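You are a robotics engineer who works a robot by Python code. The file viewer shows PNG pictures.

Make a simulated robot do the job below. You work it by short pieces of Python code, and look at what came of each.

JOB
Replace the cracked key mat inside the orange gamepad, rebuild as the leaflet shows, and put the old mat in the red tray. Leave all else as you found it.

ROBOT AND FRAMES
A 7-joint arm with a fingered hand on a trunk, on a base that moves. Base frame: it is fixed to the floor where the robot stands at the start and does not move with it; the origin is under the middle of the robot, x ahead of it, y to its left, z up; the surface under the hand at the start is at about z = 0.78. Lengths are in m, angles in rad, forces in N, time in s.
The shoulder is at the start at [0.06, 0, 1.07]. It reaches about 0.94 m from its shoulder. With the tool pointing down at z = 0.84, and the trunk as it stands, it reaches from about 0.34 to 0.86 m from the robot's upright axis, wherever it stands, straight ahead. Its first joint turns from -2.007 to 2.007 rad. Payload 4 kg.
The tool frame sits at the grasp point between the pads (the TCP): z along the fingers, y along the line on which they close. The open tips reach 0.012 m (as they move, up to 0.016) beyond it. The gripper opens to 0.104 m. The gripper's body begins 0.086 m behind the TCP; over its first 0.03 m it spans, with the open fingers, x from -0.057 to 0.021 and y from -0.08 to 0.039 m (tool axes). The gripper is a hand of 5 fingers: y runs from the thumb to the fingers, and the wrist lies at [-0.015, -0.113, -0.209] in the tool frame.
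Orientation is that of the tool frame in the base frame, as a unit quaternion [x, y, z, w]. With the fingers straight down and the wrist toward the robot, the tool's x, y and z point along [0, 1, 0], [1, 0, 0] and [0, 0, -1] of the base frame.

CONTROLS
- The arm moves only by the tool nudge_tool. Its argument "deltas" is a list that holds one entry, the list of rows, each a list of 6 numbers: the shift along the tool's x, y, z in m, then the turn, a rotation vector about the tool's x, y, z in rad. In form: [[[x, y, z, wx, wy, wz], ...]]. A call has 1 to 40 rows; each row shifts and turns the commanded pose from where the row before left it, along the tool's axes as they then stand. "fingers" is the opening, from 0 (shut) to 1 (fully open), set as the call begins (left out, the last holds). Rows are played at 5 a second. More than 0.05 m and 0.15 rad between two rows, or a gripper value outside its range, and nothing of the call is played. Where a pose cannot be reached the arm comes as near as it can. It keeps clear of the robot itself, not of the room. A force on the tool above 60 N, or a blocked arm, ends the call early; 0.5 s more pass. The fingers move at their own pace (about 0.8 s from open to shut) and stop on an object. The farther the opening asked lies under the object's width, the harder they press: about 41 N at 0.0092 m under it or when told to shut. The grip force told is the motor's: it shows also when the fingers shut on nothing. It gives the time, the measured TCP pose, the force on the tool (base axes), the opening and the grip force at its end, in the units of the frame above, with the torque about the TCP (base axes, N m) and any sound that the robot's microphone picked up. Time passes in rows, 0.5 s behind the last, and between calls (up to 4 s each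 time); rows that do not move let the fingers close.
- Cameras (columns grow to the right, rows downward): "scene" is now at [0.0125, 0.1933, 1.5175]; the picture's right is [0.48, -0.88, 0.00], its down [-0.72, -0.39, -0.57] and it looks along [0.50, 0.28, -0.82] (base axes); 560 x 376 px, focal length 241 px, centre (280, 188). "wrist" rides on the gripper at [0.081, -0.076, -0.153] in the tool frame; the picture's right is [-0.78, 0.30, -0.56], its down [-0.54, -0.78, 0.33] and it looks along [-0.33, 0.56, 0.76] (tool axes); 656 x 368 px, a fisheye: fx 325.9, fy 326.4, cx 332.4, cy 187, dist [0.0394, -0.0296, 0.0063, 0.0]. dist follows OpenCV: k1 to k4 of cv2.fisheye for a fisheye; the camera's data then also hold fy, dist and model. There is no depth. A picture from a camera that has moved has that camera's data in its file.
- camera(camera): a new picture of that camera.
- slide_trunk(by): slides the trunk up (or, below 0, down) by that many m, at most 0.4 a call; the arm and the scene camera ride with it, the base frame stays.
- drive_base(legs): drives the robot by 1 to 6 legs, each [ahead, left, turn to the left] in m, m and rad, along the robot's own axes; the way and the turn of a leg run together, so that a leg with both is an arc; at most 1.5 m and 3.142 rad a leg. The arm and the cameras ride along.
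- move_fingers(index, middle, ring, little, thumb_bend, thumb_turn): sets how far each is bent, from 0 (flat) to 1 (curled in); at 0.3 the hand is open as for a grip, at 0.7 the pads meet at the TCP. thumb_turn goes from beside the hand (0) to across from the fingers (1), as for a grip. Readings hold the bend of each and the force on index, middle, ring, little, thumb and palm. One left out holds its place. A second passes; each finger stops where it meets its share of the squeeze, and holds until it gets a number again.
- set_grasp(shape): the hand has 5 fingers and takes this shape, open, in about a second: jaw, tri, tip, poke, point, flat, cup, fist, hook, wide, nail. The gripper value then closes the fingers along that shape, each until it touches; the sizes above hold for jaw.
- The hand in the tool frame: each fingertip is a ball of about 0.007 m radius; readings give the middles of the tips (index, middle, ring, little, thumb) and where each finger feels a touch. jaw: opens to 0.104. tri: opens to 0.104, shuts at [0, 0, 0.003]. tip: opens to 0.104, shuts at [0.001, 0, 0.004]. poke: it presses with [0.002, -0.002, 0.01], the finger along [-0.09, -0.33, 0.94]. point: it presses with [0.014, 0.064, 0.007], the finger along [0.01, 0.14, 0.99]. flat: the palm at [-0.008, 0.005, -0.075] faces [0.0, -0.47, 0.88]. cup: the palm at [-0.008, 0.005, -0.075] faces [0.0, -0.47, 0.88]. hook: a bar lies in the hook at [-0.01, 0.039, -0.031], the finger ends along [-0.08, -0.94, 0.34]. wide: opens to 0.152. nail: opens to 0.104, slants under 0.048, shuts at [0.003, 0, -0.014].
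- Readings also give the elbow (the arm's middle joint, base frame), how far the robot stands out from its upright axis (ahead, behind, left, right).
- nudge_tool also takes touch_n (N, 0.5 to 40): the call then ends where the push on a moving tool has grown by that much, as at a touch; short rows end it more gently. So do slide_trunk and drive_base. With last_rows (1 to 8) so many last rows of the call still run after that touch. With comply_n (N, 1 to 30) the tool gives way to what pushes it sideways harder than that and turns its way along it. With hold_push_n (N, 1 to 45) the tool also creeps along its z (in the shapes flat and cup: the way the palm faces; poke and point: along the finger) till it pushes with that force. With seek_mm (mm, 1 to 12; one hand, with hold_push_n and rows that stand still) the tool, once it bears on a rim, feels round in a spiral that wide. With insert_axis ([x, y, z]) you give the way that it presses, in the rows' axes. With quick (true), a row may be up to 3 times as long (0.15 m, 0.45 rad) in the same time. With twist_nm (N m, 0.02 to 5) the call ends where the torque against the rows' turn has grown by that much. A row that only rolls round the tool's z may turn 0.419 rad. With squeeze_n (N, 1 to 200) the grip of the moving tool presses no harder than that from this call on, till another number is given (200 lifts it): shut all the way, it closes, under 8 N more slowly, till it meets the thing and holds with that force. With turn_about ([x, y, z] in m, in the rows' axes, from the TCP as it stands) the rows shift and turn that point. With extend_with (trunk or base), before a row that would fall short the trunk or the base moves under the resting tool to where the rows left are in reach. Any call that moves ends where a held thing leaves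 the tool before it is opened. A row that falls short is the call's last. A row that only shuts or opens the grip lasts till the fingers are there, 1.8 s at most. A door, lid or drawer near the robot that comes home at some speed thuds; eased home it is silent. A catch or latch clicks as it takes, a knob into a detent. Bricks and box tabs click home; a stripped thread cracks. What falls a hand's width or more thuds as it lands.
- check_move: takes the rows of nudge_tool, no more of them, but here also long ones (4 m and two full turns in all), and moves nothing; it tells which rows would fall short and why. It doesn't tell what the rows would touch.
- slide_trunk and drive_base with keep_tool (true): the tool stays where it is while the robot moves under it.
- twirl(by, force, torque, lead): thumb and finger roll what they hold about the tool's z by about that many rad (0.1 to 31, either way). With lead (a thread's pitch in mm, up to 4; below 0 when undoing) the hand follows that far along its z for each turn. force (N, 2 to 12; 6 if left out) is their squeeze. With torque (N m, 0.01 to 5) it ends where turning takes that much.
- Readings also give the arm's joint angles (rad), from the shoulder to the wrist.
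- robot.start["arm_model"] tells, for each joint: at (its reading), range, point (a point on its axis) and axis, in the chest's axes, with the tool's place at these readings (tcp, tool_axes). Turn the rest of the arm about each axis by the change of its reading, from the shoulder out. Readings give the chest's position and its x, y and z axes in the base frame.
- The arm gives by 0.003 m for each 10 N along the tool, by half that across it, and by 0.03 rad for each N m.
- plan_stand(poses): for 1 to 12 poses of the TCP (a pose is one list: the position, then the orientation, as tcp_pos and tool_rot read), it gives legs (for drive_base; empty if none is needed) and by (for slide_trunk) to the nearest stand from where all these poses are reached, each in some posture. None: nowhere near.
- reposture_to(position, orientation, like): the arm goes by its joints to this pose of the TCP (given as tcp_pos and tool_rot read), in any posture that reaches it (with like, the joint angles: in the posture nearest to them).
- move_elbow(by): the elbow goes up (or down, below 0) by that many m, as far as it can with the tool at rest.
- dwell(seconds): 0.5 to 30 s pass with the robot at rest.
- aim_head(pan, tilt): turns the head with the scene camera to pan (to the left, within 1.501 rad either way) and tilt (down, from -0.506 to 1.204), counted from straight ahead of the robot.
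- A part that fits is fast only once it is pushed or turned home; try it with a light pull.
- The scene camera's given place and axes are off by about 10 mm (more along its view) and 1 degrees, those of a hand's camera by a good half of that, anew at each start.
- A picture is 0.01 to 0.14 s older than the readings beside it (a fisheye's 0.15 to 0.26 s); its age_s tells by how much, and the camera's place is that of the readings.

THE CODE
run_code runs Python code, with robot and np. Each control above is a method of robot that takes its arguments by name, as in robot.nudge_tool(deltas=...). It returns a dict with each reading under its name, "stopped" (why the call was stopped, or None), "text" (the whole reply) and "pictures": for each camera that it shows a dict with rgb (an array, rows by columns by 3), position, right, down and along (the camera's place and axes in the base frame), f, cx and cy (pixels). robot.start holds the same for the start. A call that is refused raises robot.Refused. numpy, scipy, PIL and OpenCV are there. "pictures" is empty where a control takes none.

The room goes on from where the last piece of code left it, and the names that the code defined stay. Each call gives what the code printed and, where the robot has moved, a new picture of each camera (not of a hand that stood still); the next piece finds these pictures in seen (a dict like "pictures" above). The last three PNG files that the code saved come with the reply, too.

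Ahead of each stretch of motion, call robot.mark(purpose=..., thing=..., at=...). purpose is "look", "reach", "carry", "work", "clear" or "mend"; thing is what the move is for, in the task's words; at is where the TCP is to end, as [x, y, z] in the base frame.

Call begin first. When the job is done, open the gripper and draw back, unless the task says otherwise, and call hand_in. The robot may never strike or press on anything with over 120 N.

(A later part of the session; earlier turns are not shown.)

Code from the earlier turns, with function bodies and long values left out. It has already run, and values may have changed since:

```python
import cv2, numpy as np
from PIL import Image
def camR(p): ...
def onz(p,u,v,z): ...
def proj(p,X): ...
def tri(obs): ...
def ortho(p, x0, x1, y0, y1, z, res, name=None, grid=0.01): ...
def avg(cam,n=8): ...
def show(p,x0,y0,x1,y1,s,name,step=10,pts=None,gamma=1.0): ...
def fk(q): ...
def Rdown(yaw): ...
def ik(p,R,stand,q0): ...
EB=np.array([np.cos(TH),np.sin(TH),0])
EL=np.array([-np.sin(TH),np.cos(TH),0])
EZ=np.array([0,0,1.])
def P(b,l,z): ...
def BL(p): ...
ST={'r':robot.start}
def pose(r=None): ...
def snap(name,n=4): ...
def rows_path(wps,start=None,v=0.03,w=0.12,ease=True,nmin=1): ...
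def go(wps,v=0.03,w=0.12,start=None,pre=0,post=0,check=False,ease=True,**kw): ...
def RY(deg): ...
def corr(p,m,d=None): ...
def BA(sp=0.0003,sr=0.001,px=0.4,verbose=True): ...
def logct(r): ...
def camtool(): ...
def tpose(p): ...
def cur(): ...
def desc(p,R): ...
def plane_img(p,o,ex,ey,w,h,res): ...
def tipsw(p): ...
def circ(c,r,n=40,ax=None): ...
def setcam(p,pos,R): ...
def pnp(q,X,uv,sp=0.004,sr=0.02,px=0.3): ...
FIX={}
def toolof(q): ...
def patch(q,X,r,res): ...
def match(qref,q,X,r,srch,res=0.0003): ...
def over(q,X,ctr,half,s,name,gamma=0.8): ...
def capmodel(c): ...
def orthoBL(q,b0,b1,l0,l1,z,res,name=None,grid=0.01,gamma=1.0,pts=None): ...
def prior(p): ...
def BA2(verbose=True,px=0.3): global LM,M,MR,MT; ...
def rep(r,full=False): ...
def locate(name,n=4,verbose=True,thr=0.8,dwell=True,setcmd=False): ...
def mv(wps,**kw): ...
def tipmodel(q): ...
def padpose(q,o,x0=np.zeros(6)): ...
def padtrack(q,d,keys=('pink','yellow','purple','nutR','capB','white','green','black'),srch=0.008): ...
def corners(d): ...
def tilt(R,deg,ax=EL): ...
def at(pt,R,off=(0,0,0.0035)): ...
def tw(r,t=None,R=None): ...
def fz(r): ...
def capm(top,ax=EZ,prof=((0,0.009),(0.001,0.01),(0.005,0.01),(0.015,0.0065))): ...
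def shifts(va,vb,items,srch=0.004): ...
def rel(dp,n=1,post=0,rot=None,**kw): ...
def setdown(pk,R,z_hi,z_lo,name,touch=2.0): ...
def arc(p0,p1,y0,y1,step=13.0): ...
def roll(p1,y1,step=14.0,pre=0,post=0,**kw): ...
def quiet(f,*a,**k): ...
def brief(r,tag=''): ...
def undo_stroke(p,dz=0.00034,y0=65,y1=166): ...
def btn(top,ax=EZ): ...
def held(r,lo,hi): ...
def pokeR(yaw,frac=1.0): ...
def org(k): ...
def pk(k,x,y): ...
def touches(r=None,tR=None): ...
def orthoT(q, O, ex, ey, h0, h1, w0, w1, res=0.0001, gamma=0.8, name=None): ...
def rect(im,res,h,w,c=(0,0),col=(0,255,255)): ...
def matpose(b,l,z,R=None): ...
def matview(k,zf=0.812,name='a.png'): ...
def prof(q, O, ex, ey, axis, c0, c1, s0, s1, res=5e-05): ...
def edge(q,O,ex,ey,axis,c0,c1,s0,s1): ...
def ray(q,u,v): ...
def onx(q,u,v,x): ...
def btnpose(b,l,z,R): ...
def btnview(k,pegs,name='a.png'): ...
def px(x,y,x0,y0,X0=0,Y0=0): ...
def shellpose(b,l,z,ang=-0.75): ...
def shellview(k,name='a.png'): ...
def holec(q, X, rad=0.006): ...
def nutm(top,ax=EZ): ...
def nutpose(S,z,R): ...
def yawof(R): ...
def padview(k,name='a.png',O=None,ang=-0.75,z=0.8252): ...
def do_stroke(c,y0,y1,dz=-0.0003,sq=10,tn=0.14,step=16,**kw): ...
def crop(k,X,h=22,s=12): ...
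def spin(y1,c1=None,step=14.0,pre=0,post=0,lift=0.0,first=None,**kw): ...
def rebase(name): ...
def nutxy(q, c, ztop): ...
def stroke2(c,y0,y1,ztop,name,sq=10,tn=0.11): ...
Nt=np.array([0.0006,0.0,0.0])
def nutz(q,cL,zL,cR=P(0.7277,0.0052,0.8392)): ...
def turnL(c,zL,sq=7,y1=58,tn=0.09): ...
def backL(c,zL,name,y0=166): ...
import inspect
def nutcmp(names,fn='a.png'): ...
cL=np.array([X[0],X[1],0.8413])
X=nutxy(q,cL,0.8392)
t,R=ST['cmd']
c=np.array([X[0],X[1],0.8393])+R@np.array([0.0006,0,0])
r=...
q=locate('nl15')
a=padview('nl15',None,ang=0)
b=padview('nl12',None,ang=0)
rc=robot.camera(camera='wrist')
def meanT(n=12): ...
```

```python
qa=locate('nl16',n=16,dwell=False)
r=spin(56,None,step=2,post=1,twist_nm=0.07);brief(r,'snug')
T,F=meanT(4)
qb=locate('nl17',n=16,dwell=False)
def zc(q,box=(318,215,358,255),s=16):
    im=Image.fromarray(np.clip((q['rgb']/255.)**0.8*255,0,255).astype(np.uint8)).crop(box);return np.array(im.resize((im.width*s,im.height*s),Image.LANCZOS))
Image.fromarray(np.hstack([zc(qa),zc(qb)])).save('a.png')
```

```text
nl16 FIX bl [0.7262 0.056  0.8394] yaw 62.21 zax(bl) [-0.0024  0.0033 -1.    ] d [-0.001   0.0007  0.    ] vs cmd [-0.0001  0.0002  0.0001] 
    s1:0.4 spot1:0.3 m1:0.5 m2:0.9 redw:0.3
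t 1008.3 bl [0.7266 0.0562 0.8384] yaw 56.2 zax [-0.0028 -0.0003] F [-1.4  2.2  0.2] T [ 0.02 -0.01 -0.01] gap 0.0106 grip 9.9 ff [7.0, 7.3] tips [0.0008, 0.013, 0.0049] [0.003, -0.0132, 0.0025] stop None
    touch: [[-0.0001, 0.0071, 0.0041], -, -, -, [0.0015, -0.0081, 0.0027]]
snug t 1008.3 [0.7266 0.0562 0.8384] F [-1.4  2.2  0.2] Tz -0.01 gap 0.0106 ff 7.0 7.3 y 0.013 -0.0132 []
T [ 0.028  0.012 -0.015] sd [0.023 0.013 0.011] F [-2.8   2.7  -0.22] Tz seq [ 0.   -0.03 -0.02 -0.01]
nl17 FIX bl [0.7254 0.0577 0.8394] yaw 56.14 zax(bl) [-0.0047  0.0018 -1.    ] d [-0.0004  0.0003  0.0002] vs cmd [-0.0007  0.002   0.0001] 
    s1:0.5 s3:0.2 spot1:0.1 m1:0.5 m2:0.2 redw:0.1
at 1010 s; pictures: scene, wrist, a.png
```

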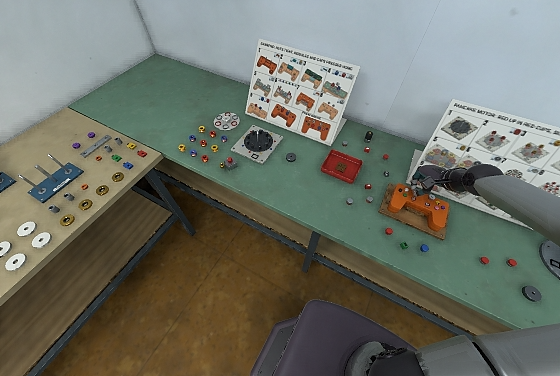

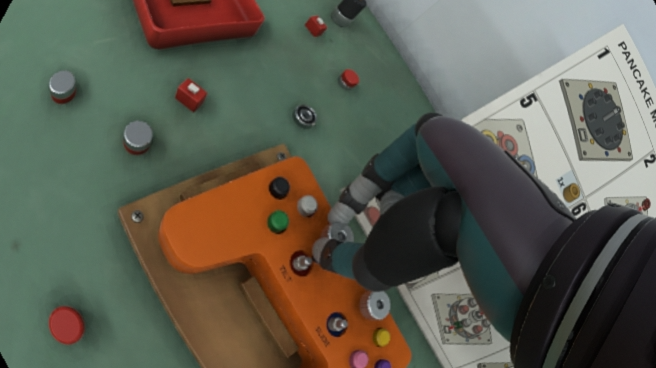

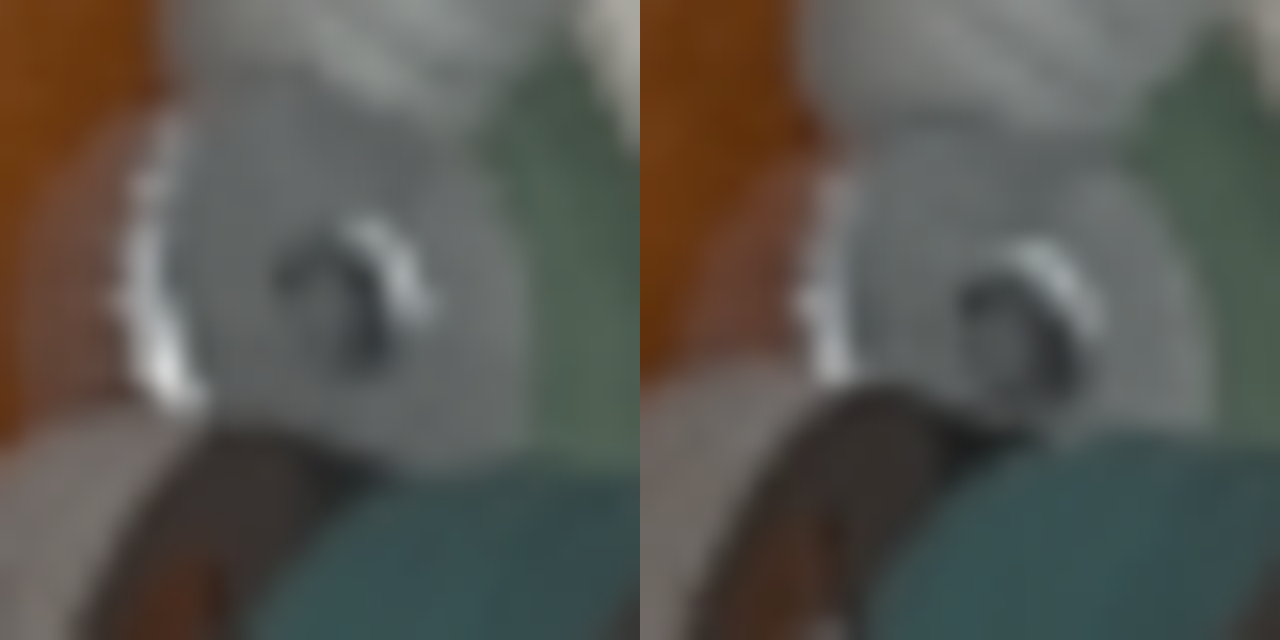

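```python
ST['cmd']=(ST['fix'][0]-0.0005*(ST['fix'][1]@np.array([1,0,0])),RY(56.1))
t,R=ST['cmd']
r,_=quiet(rel,0.003*EZ,n=2,post=0,fingers=0.25) if False else (None,None)
p0,R0=ST['cmd']
c=P(0.7268,0.0558,0.8420)
r=spin(140,c,step=18,pre=2,lift=0.003,first=p0+R0@Nt+0.002*EZ,fingers=0.25);brief(r,'back')
q=rebase('nl18');X,nR=nutz(q,cL,0.8392);print('nut',BL(X),BL(nutxy(q,cL,0.8392)),'R',BL(nR),'hand',BL(ST['fix'][0]+ST['fix'][1]@Nt))
padview('nl18','a.png',ang=0.3)
```

```text
t 1013.7 bl [0.7303 0.054  0.8423] yaw 139.9 zax [-0.0021  0.0019] F [-0.1 -0.6  0. ] T [0.04 0.01 0.01] gap 0.0253 grip 0.1 ff [0.1, 0.0] tips [-0.0001, 0.0199, 0.0035] [0.0002, -0.0215, 0.0031] stop None
back t 1013.7 [0.7303 0.054  0.8423] F [-0.1 -0.6  0. ] Tz 0.01 gap 0.0253 ff 0.1 0.0 y 0.0199 -0.0215 []
nut [0.7273 0.055  0.8395] [0.7273 0.0552 0.8392] R [0.7277 0.005  0.8392] hand [0.7287 0.0541 0.8424]
at 1014 s; pictures: scene, wrist, a.png
```

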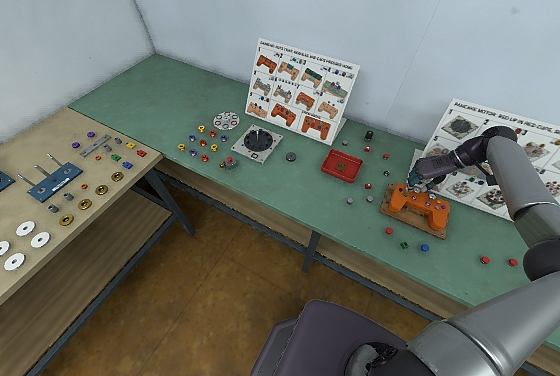

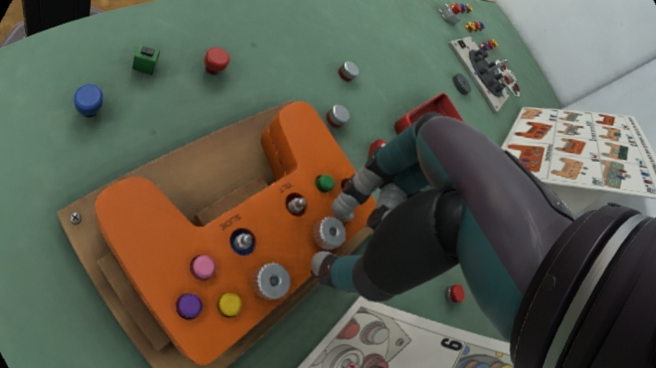

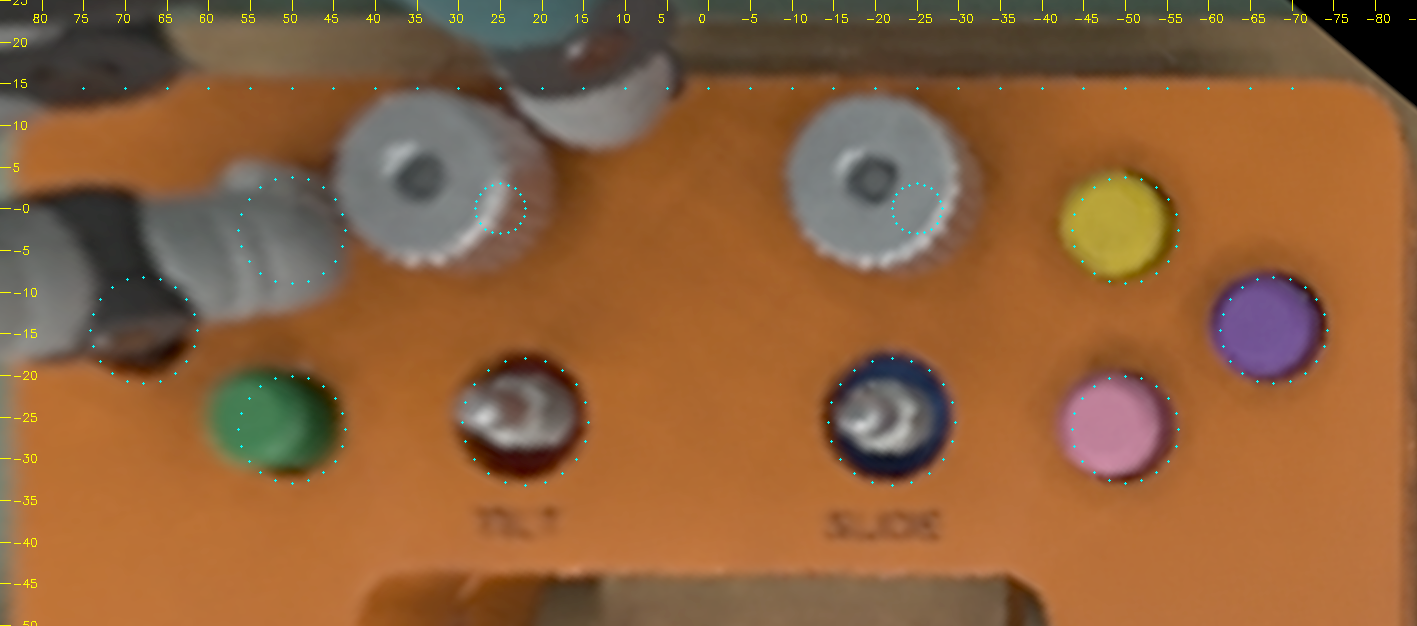

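```python
qa=locate('nl18b',n=16,dwell=False)
c=P(0.7272,0.0552,0.8410)
r=spin(112.7,c,first=c,step=3.5,pre=0,post=1,fingers=0.0,squeeze_n=10,twist_nm=0.05) if False else None
t,R=ST['cmd']
r=rel(c-R@Nt-t,n=1,post=3,fingers=0.0,squeeze_n=10)
r=spin(112.7,None,step=4,post=1,twist_nm=0.05);brief(r,'test');print(yawof(pose(r)[1]))
```

```text
nl18b FIX bl [0.7293 0.0544 0.8424] yaw 139.96 zax(bl) [-0.0018 -0.0019 -1.    ] d [ 0.0004 -0.001   0.0002] vs cmd [ 0. -0.  0.] 
    spot1:0.2 spot2:0.2 m1:0.3 m2:0.3 gchip:0.1
t 1015.5 bl [0.7276 0.0555 0.8415] yaw 139.9 zax [-0.0019 -0.0021] F [-0.4 -0.2  0.2] T [ 0.02 -0.02  0.  ] gap 0.0114 grip 10.2 ff [9.9, 9.9] tips [0.0006, 0.0122, 0.0046] [-0.0003, -0.0151, 0.0033] stop None
    mean force: [-0.17, 0.61, -0.01]
    touch: [[0.0005, 0.0078, 0.0036], -, -, -, [-0.0002, -0.0096, 0.003]]
t 1017.5 bl [0.7277 0.0559 0.8414] yaw 112.7 zax [ 0.002  -0.0004] F [0.4 1.2 0.3] T [0.   0.   0.08] gap 0.0108 grip 9.6 ff [10.9, 10.3] tips [0.0006, 0.0122, 0.0046] [-0.002, -0.015, 0.002] stop None
    touch: [[0.0002, 0.0078, 0.0043], -, -, -, [-0.0015, -0.0102, 0.0031]]
test t 1017.5 [0.7277 0.0559 0.8414] F [0.4 1.2 0.3] Tz 0.08 gap 0.0108 ff 10.9 10.3 y 0.0122 -0.015 []
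112.7322535436225
at 1017 s; pictures: scene, wrist
```

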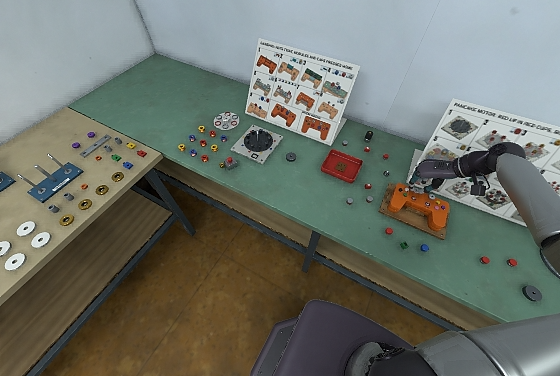

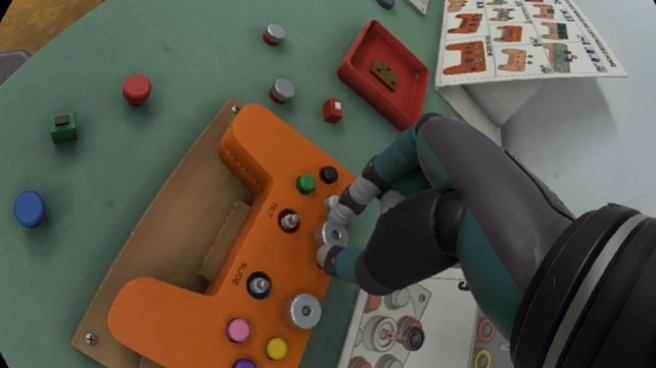

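```python
qb=locate('nl19',n=16,dwell=False)
T,F=meanT(6);print(ST['r']['fingertips'][0],ST['r']['fingertips'][4])
def polar(q,c,z,r0=0.0075,r1=0.0105):
    th=np.radians(np.arange(0,360,0.5));rr=np.arange(r0,r1,0.00005)
    X=np.array([c[0],c[1],z])+rr[:,None,None]*(np.cos(th)[None,:,None]*EB+np.sin(th)[None,:,None]*EL)
    uv=proj(q,X.reshape(-1,3)).reshape(len(rr),len(th),2).astype(np.float32)
    return cv2.remap(q['rgb'].astype(np.float32),uv[...,0],uv[...,1],cv2.INTER_CUBIC)
def side(q,c,z0=0.828,z1=0.8405,rad=0.0094):
    th=np.radians(np.arange(120,330,0.2));zz=np.arange(z1,z0,-0.00006)
    X=np.array([c[0],c[1],0])+zz[:,None,None]*EZ+rad*(np.cos(th)[None,:,None]*EB+np.sin(th)[None,:,None]*EL)
    uv=proj(q,X.reshape(-1,3)).reshape(len(zz),len(th),2).astype(np.float32)
    return cv2.remap(q['rgb'].astype(np.float32),uv[...,0],uv[...,1],cv2.INTER_CUBIC)
ims=[]
for k in ['nl14','nl16','nl18b','nl19']:
    q=FIX[k];c=nutxy(q,cL,0.8392);im=side(q,c);ims.append(np.clip((im/255)**0.8*300,0,255).astype(np.uint8))
Image.fromarray(np.vstack(ims)).save('a.png')
```

```text
nl19 FIX bl [0.7267 0.0553 0.8412] yaw 114.05 zax(bl) [ 0.0016  0.0009 -1.    ] d [-0.0005  0.0001 -0.0001] vs cmd [-0.0011  0.0001  0.0002] 
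    s1:0.3 spot1:0.2 spot2:0.1 m1:0.3 m2:0.4 redw:0.1 gchip:0.1
T [ 0.015 -0.     0.065] sd [0.014 0.019 0.024] F [0.25 0.67 0.23] Tz seq [0.09 0.08 0.03 0.06 0.04 0.09]
[0.0006, 0.0122, 0.0046] [0.0, -0.0154, 0.0034]
at 1021 s; pictures: scene, wrist, a.png
```

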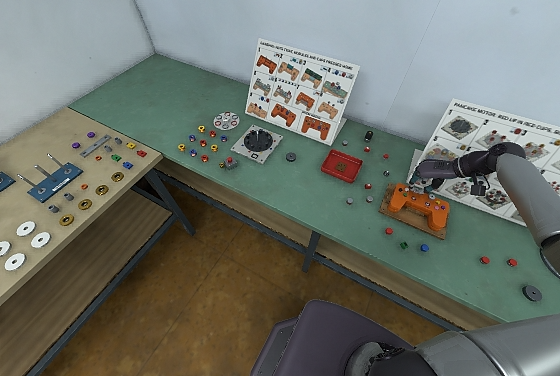

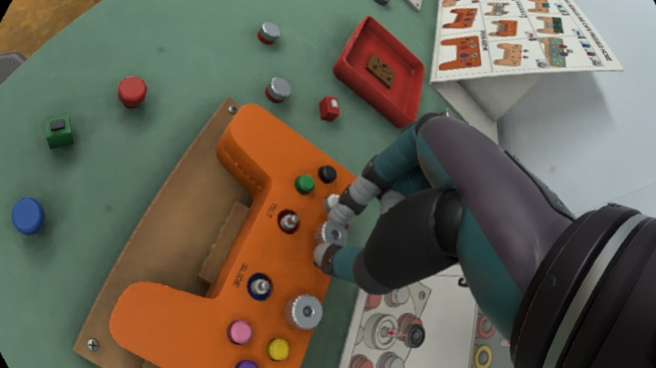

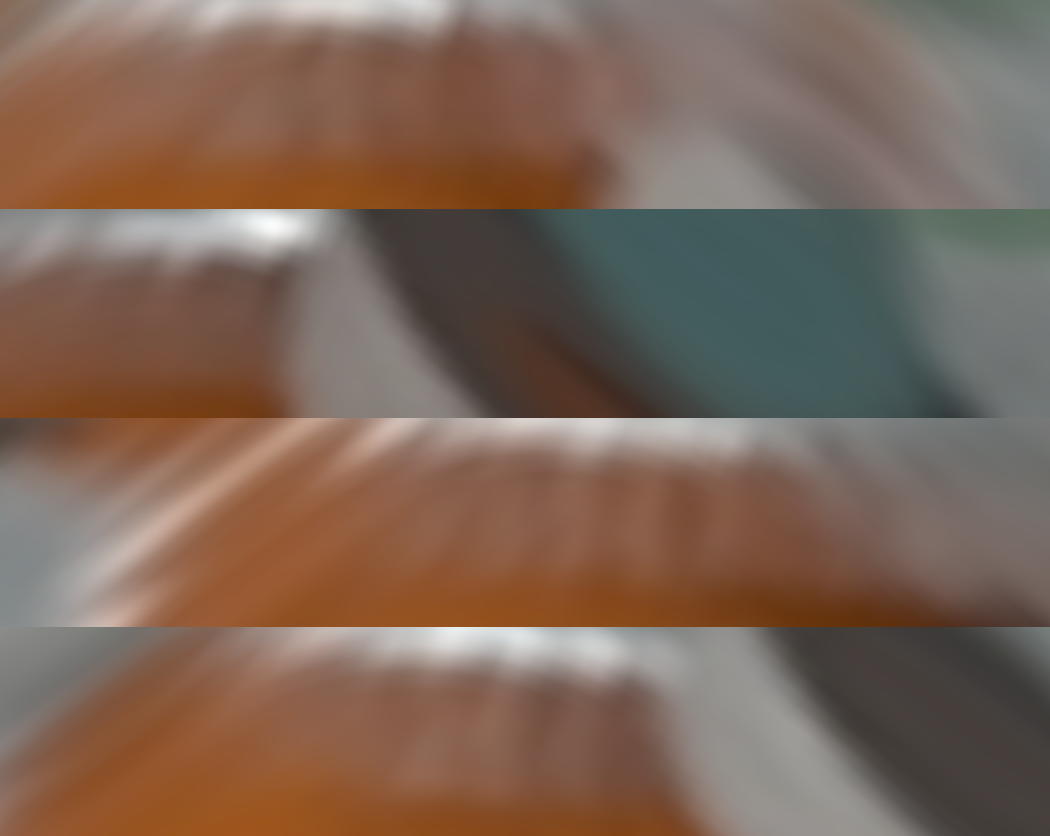

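```python
r=spin(92,None,step=4,post=2,twist_nm=0.06);brief(r,'on');print(yawof(pose(r)[1]))
T,F=meanT(5);print(ST['r']['fingertips'][0],ST['r']['fingertips'][4])
q=locate('nl20',n=16,dwell=False)
padview('nl20','a.png',ang=0)
```

```text
t 1022.5 bl [0.7259 0.0562 0.8411] yaw 92.1 zax [-0.0026 -0.0011] F [-3.2  2.   0.5] T [ 0.03 -0.01  0.09] gap 0.0117 grip 10.0 ff [11.0, 9.5] tips [0.0006, 0.0122, 0.0046] [0.0018, -0.016, 0.0033] stop None
    mean force: [-3.77, 0.23, -0.15]
    touch: [[-0.0007, 0.0078, 0.0039], -, -, -, [0.0005, -0.0083, 0.0027]]
on t 1022.5 [0.7259 0.0562 0.8411] F [-3.4  1.7 -0.2] Tz 0.09 gap 0.0117 ff 11.0 9.5 y 0.0122 -0.016 []
92.06253982000382
T [0.    0.032 0.022] sd [0.011 0.007 0.029] F [-4.62 -0.2   0.12] Tz seq [ 0.06  0.03  0.04  0.   -0.02]
[0.0005, 0.0114, 0.0038] [0.0005, -0.0153, 0.0034]
nl20 FIX bl [0.7256 0.0564 0.841 ] yaw 91.83 zax(bl) [-0.0008  0.0011 -1.    ] d [-0.0004 -0.0008 -0.0003] vs cmd [-0.0022  0.0014 -0.    ] 
    s1:0.2 spot1:0.2 spot2:0.2 m1:0.3 m2:0.1 redw:0.1 gchip:0.3
at 1025 s; pictures: scene, wrist, a.png
```

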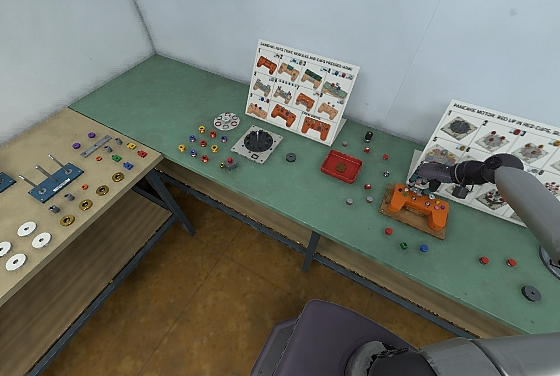

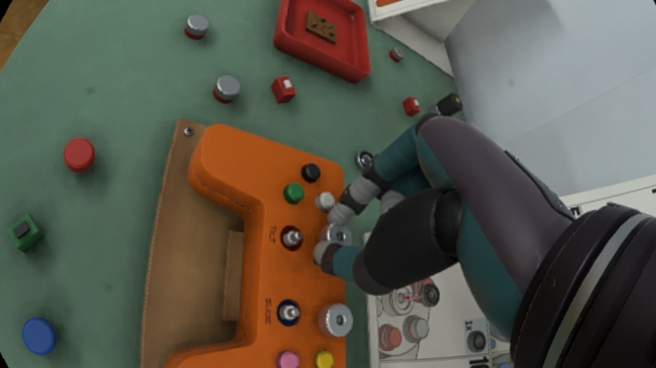

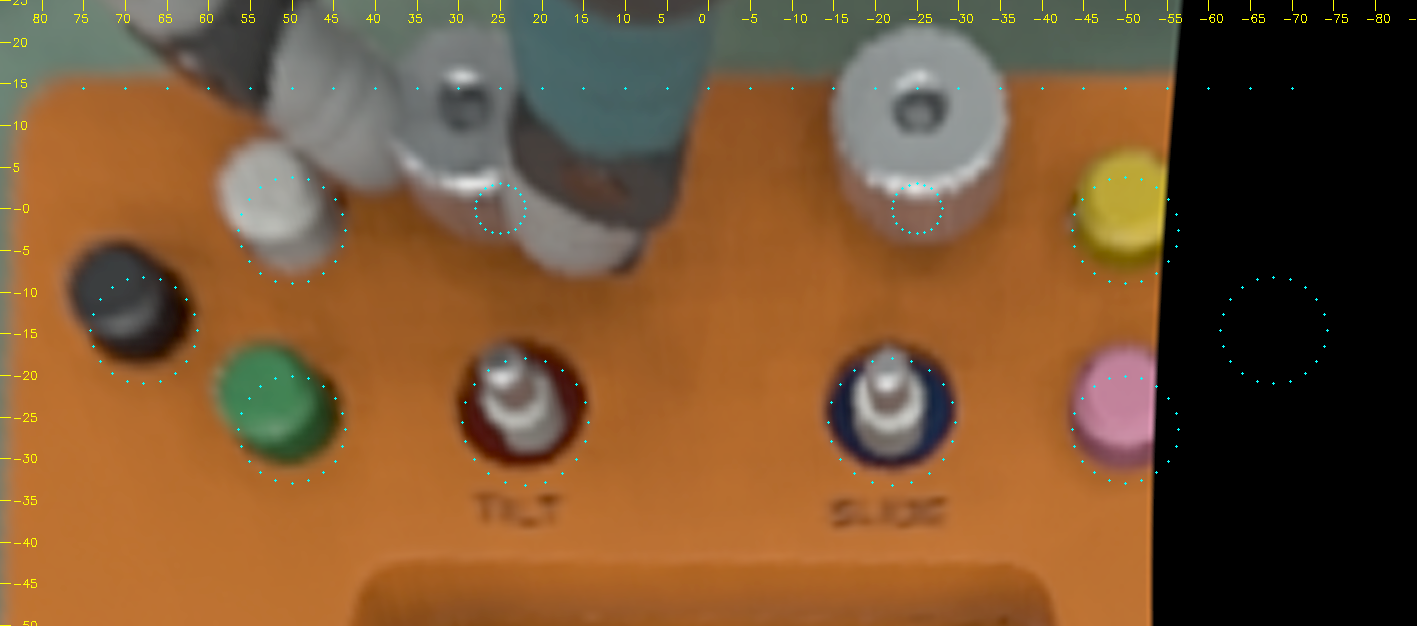

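```python
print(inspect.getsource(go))
t,R=ST['fix'];ST['cmd']=(P(0.7270,0.0557,0.8412),RY(92))
cR=P(0.7278,0.0052,0.8392)
robot.mark(purpose="reach",thing="right nut",at=[float(cR[0]),float(cR[1]),0.8415])
r=mv([(P(0.7270,0.0557,0.857),RY(98)),(P(0.7278,0.030,0.860),RY(124)),(P(0.7280,0.0058,0.856),RY(148)),(P(0.7280,0.0054,0.846),RY(150))],v=0.06,w=0.7,pre=2,fingers=0.26)
q=rebase('nr1');X=nutxy(q,cR,0.8392);print('nut',BL(X),'hand',BL(ST['fix'][0]+ST['fix'][1]@Nt))
padview('nr1','a.png',ang=0)
```

```text
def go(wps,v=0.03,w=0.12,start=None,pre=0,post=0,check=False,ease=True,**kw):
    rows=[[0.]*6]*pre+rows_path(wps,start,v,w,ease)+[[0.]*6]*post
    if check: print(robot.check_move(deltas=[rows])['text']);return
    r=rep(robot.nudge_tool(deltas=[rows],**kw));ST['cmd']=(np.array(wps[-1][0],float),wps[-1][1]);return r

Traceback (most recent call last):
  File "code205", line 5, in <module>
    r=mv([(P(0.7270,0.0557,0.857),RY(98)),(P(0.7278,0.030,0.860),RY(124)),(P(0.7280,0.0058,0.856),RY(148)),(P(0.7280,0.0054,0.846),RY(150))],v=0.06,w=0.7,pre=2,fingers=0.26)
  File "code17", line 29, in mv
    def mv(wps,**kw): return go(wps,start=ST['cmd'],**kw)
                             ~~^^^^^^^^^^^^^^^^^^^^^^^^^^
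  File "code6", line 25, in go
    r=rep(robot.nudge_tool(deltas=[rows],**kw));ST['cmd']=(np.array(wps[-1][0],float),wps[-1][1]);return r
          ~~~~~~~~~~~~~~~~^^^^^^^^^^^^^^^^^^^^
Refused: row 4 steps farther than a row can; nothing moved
at 1025 s; pictures: scene, wrist
```

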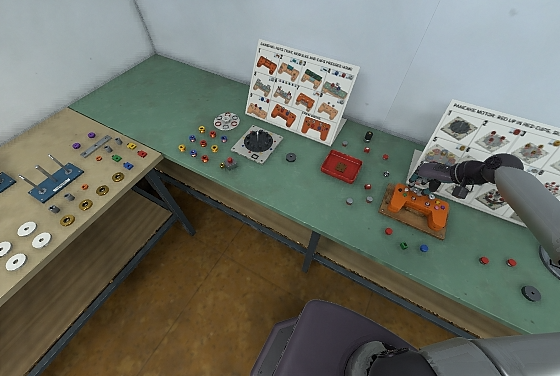

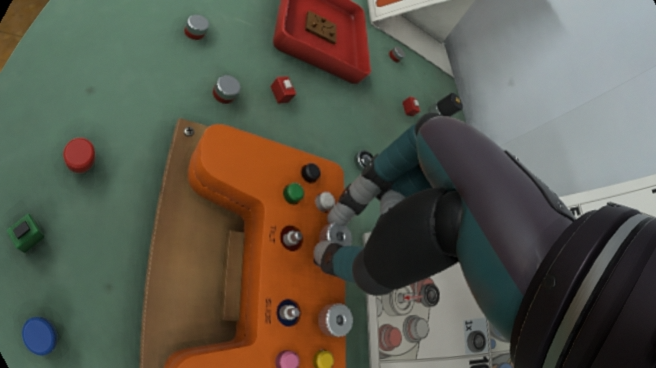

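```python
r=mv([(P(0.7270,0.0557,0.857),RY(98)),(P(0.7278,0.030,0.860),RY(124)),(P(0.7280,0.0058,0.857),RY(148)),(P(0.7280,0.0054,0.846),RY(150))],v=0.010,w=0.13,pre=2,post=1,fingers=0.26)
q=rebase('nr1');X=nutxy(q,cR,0.8392);print('nut',BL(X),'hand',BL(ST['fix'][0]+ST['fix'][1]@Nt))
padview('nr1','a.png',ang=0)
```

```text
t 1029.6 bl [0.7284 0.0048 0.8457] yaw 150.0 zax [0.002  0.0003] F [-0.1 -0.4  0.3] T [ 0.01 -0.    0.  ] gap 0.026 grip 0.1 ff [0.0, 0.1] tips [0.0005, 0.0213, 0.0043] [0.0001, -0.0223, 0.0027] stop None
nut [0.727  0.0056 0.8392] hand [0.7285 0.005  0.846 ]
at 1030 s; pictures: scene, wrist, a.png
```

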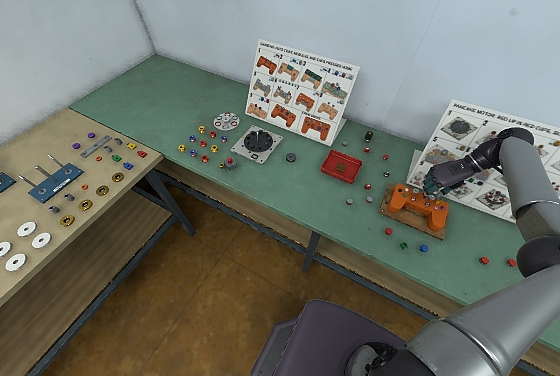

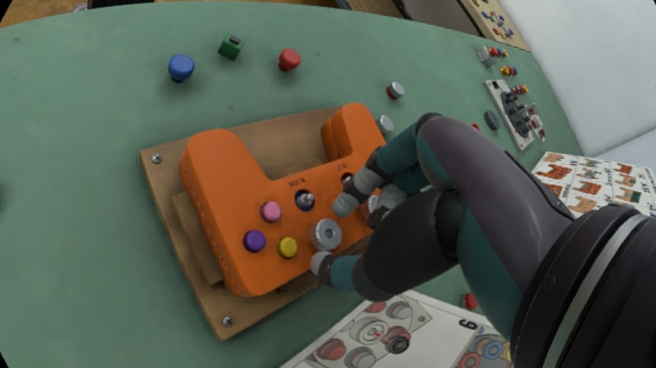

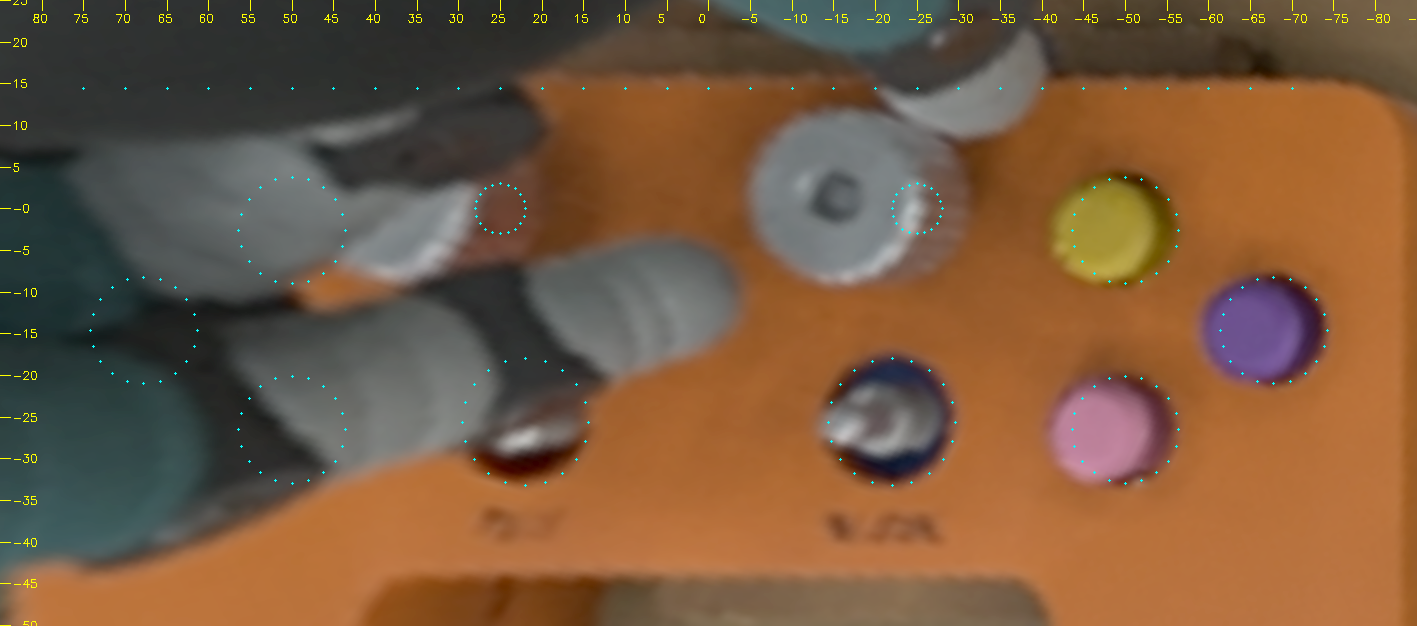

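```python
t,R=ST['cmd'];c=np.array([X[0],X[1],0.8413])
robot.mark(purpose="work",thing="right nut",at=[float(x) for x in c])
r=rel(c-R@Nt-t,n=2,post=1,touch_n=3)
if not r['stopped']:
    r=spin(124,None,step=4,pre=3,post=1,fingers=0.0,squeeze_n=10,twist_nm=0.08);brief(r,'test');print(yawof(pose(r)[1]))
    T,F=meanT(5)
```

```text
t 1031.0 bl [0.7261 0.0045 0.841 ] yaw 150.0 zax [0.002  0.0003] F [ 0.2 -0.9 -0.2] T [-0.   -0.01 -0.02] gap 0.026 grip 0.0 ff [0.0, 0.0] tips [0.0005, 0.0213, 0.0043] [0.0001, -0.0223, 0.0027] stop None
t 1034.4 bl [0.7272 0.0053 0.8402] yaw 124.0 zax [-0.004   0.0004] F [ 1.4 -0.6 -0.7] T [-0.03 -0.02  0.06] gap 0.0131 grip 4.3 ff [4.3, 5.0] tips [0.0009, 0.0126, 0.0039] [-0.0011, -0.0162, 0.0032] stop None
    touch: [[0.0011, 0.0075, 0.0036], -, -, -, [-0.0001, -0.0103, 0.0032]]
test t 1034.4 [0.7272 0.0053 0.8402] F [ 1.4 -0.6 -0.7] Tz 0.06 gap 0.0131 ff 4.3 5.0 y 0.0126 -0.0162 []
123.96933690557903
T [-0.004  0.012  0.048] sd [0.014 0.025 0.028] F [1.32 0.2  0.02] Tz seq [0.1  0.03 0.04 0.05 0.02]
at 1037 s; pictures: scene, wrist
```

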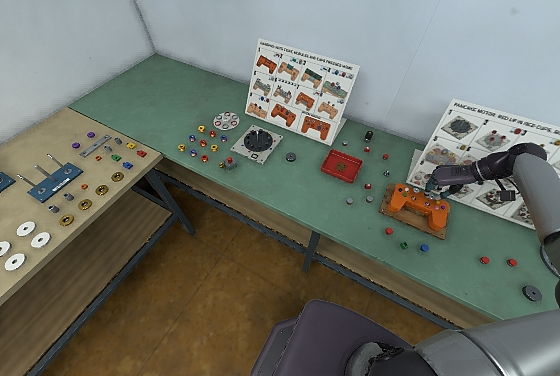

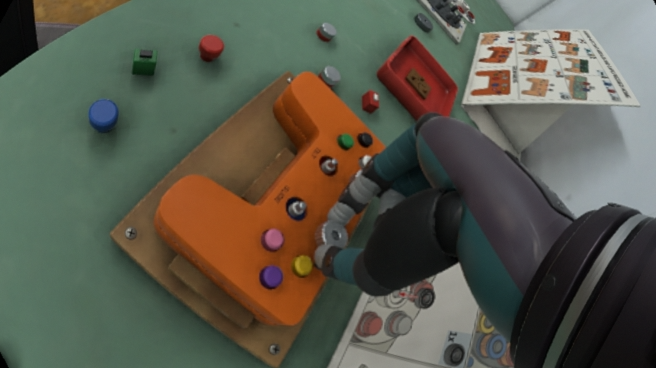

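```python
print(ST['r']['text']);q=locate('nr2',n=8,dwell=False);padview('nr2','a.png',ang=0)
```

```text
time: 1037.0
tcp_pos: [0.6688, 0.2855, 0.8402]
tool_rot: [-0.292, 0.956, 0.0, -0.002]
wrist_force: [1.7, 0.5, 1.3]
mean force: [0.93, -0.41, 0.42]
wrist_torque: [-0.01, 0.03, 0.02]
finger_gap: 0.0131
grip_force: 4.5
shape: tip
bend: [0.65, 0.99, 1.0, 1.0, 0.64, 1.0]
finger forces: [4.3, 0.0, 0.0, 0.0, 5.0, 0.1]
fingertips: [[0.0009, 0.0126, 0.0039], [-0.0082, -0.0026, -0.0563], [-0.0246, -0.0045, -0.0639], [-0.0376, -0.0056, -0.0692], [0.0002, -0.0167, 0.0032]]
touch: [[0.0001, 0.0072, 0.0042], -, -, -, [0.0005, -0.0099, 0.0032]]
joint angles: [0.714, 1.508, 1.403, 0.955, -0.773, 1.473, -1.607]
elbow: [0.4606, -0.0044, 1.0851]
trunk travel left (down, up): [-0.646, 0.344]
robot x, y, heading: [0.0703, 0.0859, 0.392]
stands out: [0.713, 0.276, 0.276, 0.302]
chest position: [0.0749, 0.0852, 1.0634]
chest axes: [[0.9242, 0.382, -0.0022], [-0.382, 0.9242, 0.0003], [0.0022, 0.0006, 1.0]]
head pan, tilt: [0.501, 0.956]
nr2 FIX bl [0.7267 0.006  0.8406] yaw 123.92 zax(bl) [-0.004  0.    -1.   ] d [0.     0.0002 0.    ] vs cmd [-0.0009  0.0002 -0.0007] 
    spot1:0.3 spot2:0.0 m1:0.3 m2:0.5 redw:0.2 gchip:0.0
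at 1037 s; pictures: a.png
```

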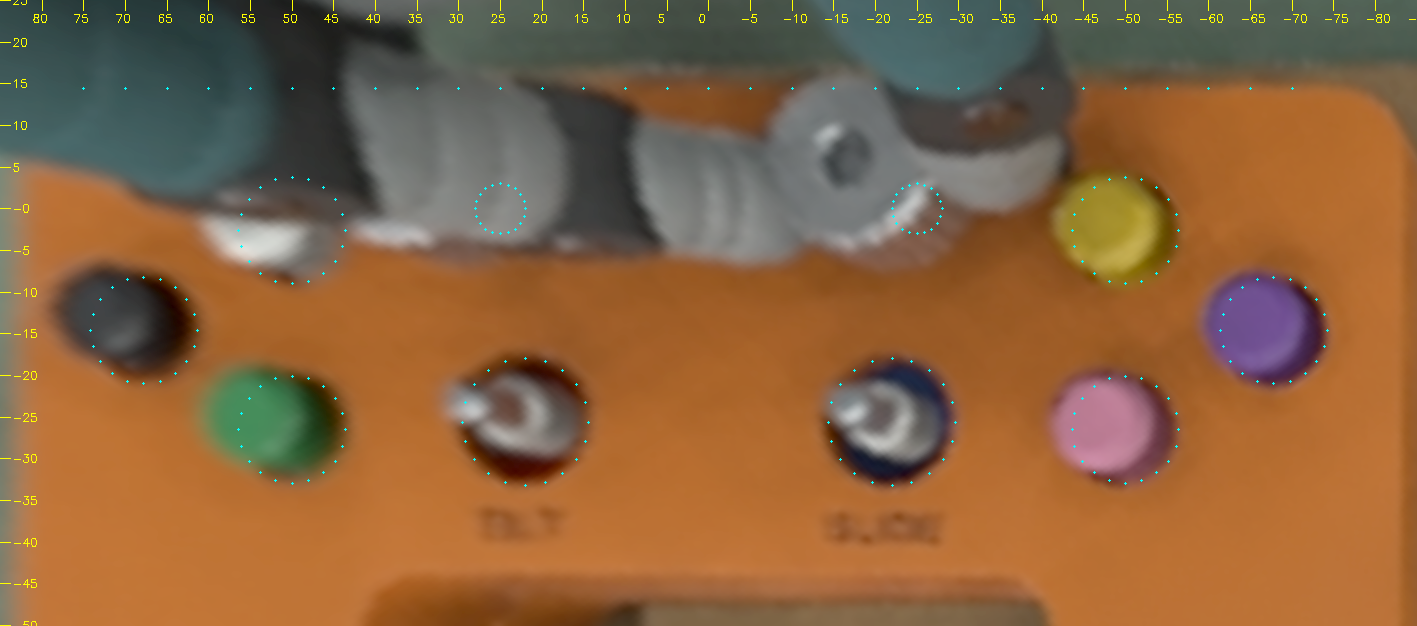

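```python
X=nutxy(q,cR,0.8392);print(BL(X))
ST['cmd']=(ST['fix'][0],RY(124));c=np.array([X[0],X[1],0.8416])
r,_=quiet(spin,154,c,step=12,pre=1,lift=0.001,fingers=0.245)
q=rebase('nr3');X=nutxy(q,cR,0.8392);print('nut',BL(X),'hand',BL(ST['fix'][0]+ST['fix'][1]@Nt))
t,R=ST['cmd'];c=np.array([X[0],X[1],0.8413])
r=rel(c-R@Nt-t,n=1,post=4,fingers=0.0,squeeze_n=10)
if r['grip_force']>8:
    r=spin(124,None,step=4,post=1,twist_nm=0.09);brief(r,'snug');print(yawof(pose(r)[1]))
    T,F=meanT(4)
```

```text
[0.7271 0.0051 0.8392]
nut [0.7267 0.0052 0.8392] hand [0.7274 0.006  0.842 ]
t 1041.6 bl [0.7283 0.0044 0.8404] yaw 153.6 zax [-0.0006  0.0039] F [-0.1  1.6  0.3] T [ 0.04  0.01 -0.03] gap 0.0137 grip 10.3 ff [9.5, 8.5] tips [0.001, 0.0135, 0.0034] [-0.0001, -0.015, 0.0031] stop None
    mean force: [-0.4, 0.98, 0.2]
    touch: [[0.001, 0.0079, 0.0042], -, -, -, [0.0011, -0.0088, 0.0032]]
t 1046.0 bl [0.7283 0.0041 0.8409] yaw 124.6 zax [-0.0038  0.0024] F [-1.2 -0.9  0.7] T [0.04 0.01 0.02] gap 0.0143 grip 4.8 ff [4.7, 4.3] tips [0.001, 0.0135, 0.0034] [0.0023, -0.0152, 0.0036] stop None
    touch: [[0.0007, 0.0082, 0.0038], -, -, -, [0.0011, -0.0098, 0.0023]]
snug t 1046.0 [0.7283 0.0041 0.8409] F [-1.2 -0.9  0.7] Tz 0.02 gap 0.0143 ff 4.7 4.3 y 0.0135 -0.0152 []
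124.55055437448435
T [0.003 0.025 0.003] sd [0.019 0.017 0.029] F [-1.02 -0.98 -0.08] Tz seq [ 0.04  0.01  0.   -0.04]
at 1048 s; pictures: scene, wrist
```

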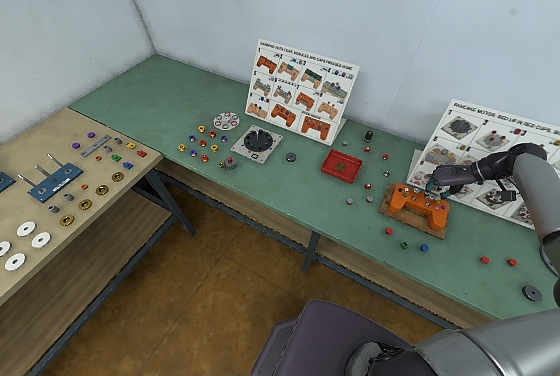

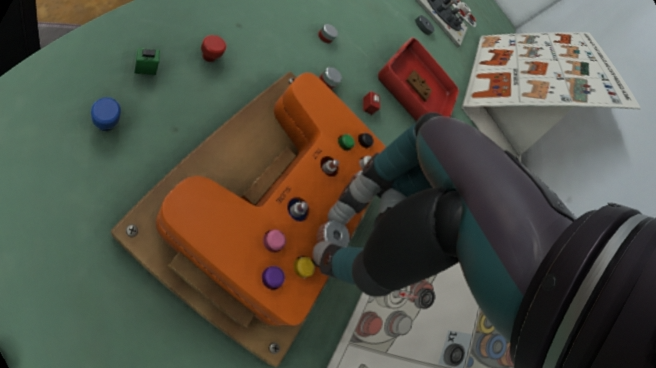

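```python
print([l for l in r['text'].split('\n')][:30])
q=locate('nr4',n=16,dwell=False)
def topv(k,c0,s=0.00007,h=0.0125):
    q=FIX[k];c=nutxy(q,c0,0.8392)
    im=orthoT(q,c,EB,EL,-h,h,-h,h,res=s,gamma=0.8);cv2.putText(im,k,(5,im.shape[0]-8),0,0.7,(255,255,255),2);return im
ks=['nl18b','nr1','nr3','nl19','nr2','nr4']
ims=[topv(k,cR) for k in ks]
Image.fromarray(np.vstack([np.hstack(ims[:3]),np.hstack(ims[3:])])).save('a.png')
```

```text
['time: 1046.0', 'tcp_pos: [0.6703, 0.2848, 0.8409]', 'tool_rot: [-0.297, 0.955, 0.001, -0.002]', 'wrist_force: [-0.8, -1.3, 0.7]', 'wrist_torque: [0.03, 0.02, 0.02]', 'finger_gap: 0.0143', 'grip_force: 4.8', 'shape: tip', 'bend: [0.65, 1.0, 1.0, 1.0, 0.64, 1.0]', 'finger forces: [4.7, 0.1, 0.1, 0.0, 4.3, 0.0]', 'fingertips: [[0.001, 0.0135, 0.0034], [-0.0079, -0.003, -0.0565], [-0.0249, -0.0049, -0.0639], [-0.0361, -0.006, -0.0685], [0.0023, -0.0152, 0.0036]]', 'touch: [[0.0007, 0.0082, 0.0038], -, -, -, [0.0011, -0.0098, 0.0023]]', 'joint angles: [0.709, 1.51, 1.403, 0.942, -0.771, 1.485, -1.621]', 'elbow: [0.4583, -0.0015, 1.0844]', "joints allow a turn about the tool's z of: [4.887, -1.222]", 'trunk travel left (down, up): [-0.642, 0.348]', 'robot x, y, heading: [0.0702, 0.0859, 0.392]', 'stands out: [0.714, 0.276, 0.276, 0.301]', 'chest position: [0.0741, 0.0851, 1.0647]', 'chest axes: [[0.9241, 0.382, -0.0019], [-0.382, 0.9242, 0.0002], [0.0019, 0.0005, 1.0]]', 'head pan, tilt: [0.501, 0.956]']
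nr4 FIX bl [0.7268 0.0047 0.8416] yaw 124.46 zax(bl) [-0.0036  0.0031 -1.    ] d [-0.0008 -0.0002  0.0005] vs cmd [-0.0005 -0.0006  0.0003] 
    spot1:0.0 spot2:0.1 m1:0.1 m2:0.3 redw:0.3 gchip:0.1
at 1048 s; pictures: a.png
```

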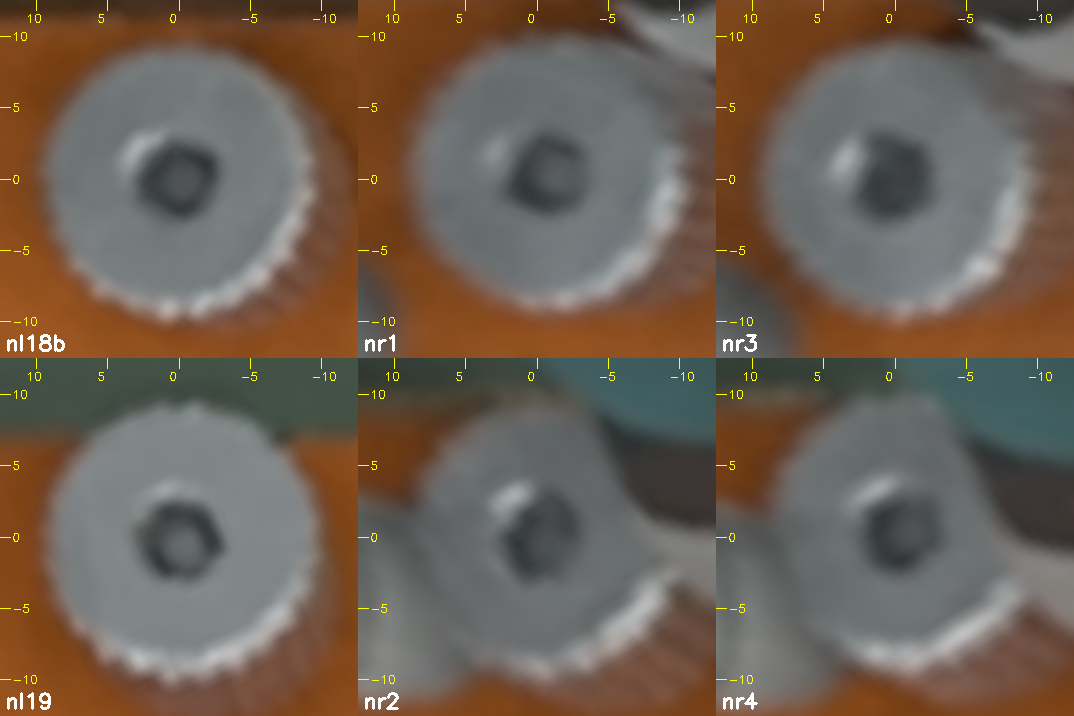

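```python
def fitnut(q,c0):
    # centre from the outline of the top face on the far side and bore
    return nutxy(q,c0,0.8392)
def phase(k,c0,th0=None,N=24):
    q=FIX[k];c=fitnut(q,c0);d=BL(q['position'])-BL(c);a=np.degrees(np.arctan2(d[1],d[0]))%360
    th=np.arange(a-40,a+40,0.25);zz=np.arange(0.8365,0.8305,-0.0002);t=np.radians(th)
    X=np.array([c[0],c[1],0])+zz[:,None,None]*EZ+0.0094*(np.cos(t)[None,:,None]*EB+np.sin(t)[None,:,None]*EL)
    uv=proj(q,X.reshape(-1,3)).reshape(len(zz),len(th),2).astype(np.float32)
    im=cv2.remap(q['rgb'].astype(np.float32),uv[...,0],uv[...,1],cv2.INTER_CUBIC).sum(2).mean(0)
    s=im-np.polyval(np.polyfit(th-a,im,4),th-a);w=np.hanning(len(s))
    out=[]
    for n in (18,20,22,24,26,28,30,32,36):
        z=(s*w*np.exp(-1j*n*t)).sum()/w.sum();out.append((n,round(abs(z),1),round((-np.degrees(np.angle(z))/n)%(360/n),1)))
    return round(a),out
for k in ['nl14','nl18b','nl19','nl20','nr1','nr3','nr2','nr4','nl9','nl10','nl11','nl13']:
    a,o=phase(k,cR);print(k,a,' '.join('%d:%.1f/%.1f'%x for x in o))
print('left')
for k in ['nl9','nl10','nl11','nl13','nl14','nl18b','nl19']:
    a,o=phase(k,cL);print(k,a,' '.join('%d:%.1f/%.1f'%x for x in o))
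```

```text
nl14 178 18:2.1/17.8 20:1.8/15.3 22:1.3/13.1 24:0.8/10.7 26:0.7/8.6 28:0.6/7.5 30:0.6/7.3 32:0.6/7.3 36:0.5/7.0
nl18b 245 18:1.0/7.6 20:2.2/12.4 22:3.2/0.4 24:3.6/5.5 26:3.2/9.8 28:2.3/0.6 30:1.3/4.8 32:0.7/9.0 36:0.5/6.0
nl19 207 18:1.5/2.8 20:2.0/3.1 22:2.7/4.7 24:2.9/6.4 26:2.5/8.0 28:1.7/9.4 30:0.9/10.4 32:0.3/10.2 36:0.6/0.1
nl20 181 18:1.6/19.5 20:1.3/0.1 22:0.7/1.7 24:0.9/4.6 26:1.4/5.3 28:1.7/5.3 30:1.5/5.2 32:1.0/5.2 36:0.2/6.3
nr1 265 18:2.9/4.5 20:4.4/12.6 22:5.1/2.7 24:4.9/9.3 26:4.0/0.9 28:2.9/6.5 30:1.9/11.3 32:0.9/4.4 36:0.2/7.7
nr3 269 18:1.5/9.5 20:2.3/17.2 22:2.8/7.2 24:2.7/13.7 26:2.1/5.4 28:1.4/11.0 30:0.8/3.7 32:0.4/8.6 36:0.1/6.2
nr2 238 18:7.6/19.6 20:7.6/6.0 22:6.3/11.0 24:4.2/14.8 26:2.1/3.8 28:1.0/5.7 30:1.2/7.6 32:1.2/10.3 36:0.5/5.7
nr4 239 18:11.0/9.0 20:9.2/14.3 22:7.2/2.2 24:5.0/6.9 26:3.1/10.8 28:1.6/1.4 30:0.7/5.8 32:0.6/10.8 36:0.7/6.8
nl9 286 18:2.7/13.7 20:3.5/4.6 22:3.6/13.3 24:3.1/5.4 26:2.1/12.4 28:1.0/5.1 30:0.6/9.7 32:0.5/3.0 36:0.1/0.3
nl10 288 18:1.7/16.5 20:2.2/6.5 22:2.5/14.8 24:2.4/6.8 26:2.0/0.1 28:1.2/7.0 30:0.6/0.5 32:0.4/5.4 36:0.4/6.7
nl11 288 18:1.9/12.3 20:2.3/4.0 22:2.6/13.2 24:2.7/5.8 26:2.3/13.5 28:1.6/7.3 30:0.8/2.2 32:0.3/10.4 36:0.3/3.2
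nl13 288 18:0.9/17.5 20:1.7/8.0 22:2.2/0.0 24:2.2/8.3 26:1.8/1.4 28:1.0/8.2 30:0.2/0.6 32:0.6/3.9 36:0.6/4.5
left
nl9 280 18:3.3/17.8 20:4.4/7.7 22:5.0/15.8 24:4.8/7.5 26:3.8/0.5 28:2.6/7.3 30:1.4/1.2 32:0.6/7.1 36:0.1/9.7
nl10 281 18:2.4/17.9 20:4.1/7.8 22:5.2/16.1 24:5.1/7.9 26:4.1/0.9 28:2.8/7.5 30:1.5/1.0 32:0.7/6.2 36:0.3/4.3
nl11 281 18:2.0/13.5 20:3.3/4.3 22:3.9/13.2 24:3.7/5.3 26:2.8/12.2 28:2.0/5.1 30:1.3/10.8 32:0.8/4.8 36:0.2/5.0
nl13 281 18:2.0/2.9 20:2.7/11.9 22:3.2/2.9 24:3.2/10.4 26:2.7/2.9 28:2.0/9.3 30:1.2/2.8 32:0.5/8.2 36:0.1/4.6
nl14 202 18:1.9/5.5 20:2.5/7.2 22:2.5/8.2 24:1.9/8.6 26:1.4/8.6 28:1.2/8.6 30:0.9/9.0 32:0.6/9.7 36:0.1/2.6
nl18b 256 18:3.3/7.8 20:4.1/14.7 22:4.4/3.8 24:4.2/9.4 26:3.6/0.3 28:2.8/5.3 30:1.9/9.7 32:1.0/2.5 36:0.2/3.0
nl19 229 18:5.0/17.0 20:5.1/2.9 22:4.5/7.4 24:3.4/10.7 26:2.6/12.9 28:2.1/2.0 30:1.5/4.8 32:0.8/7.6 36:0.2/6.3
at 1048 s; pictures: none, as the robot has not moved
```

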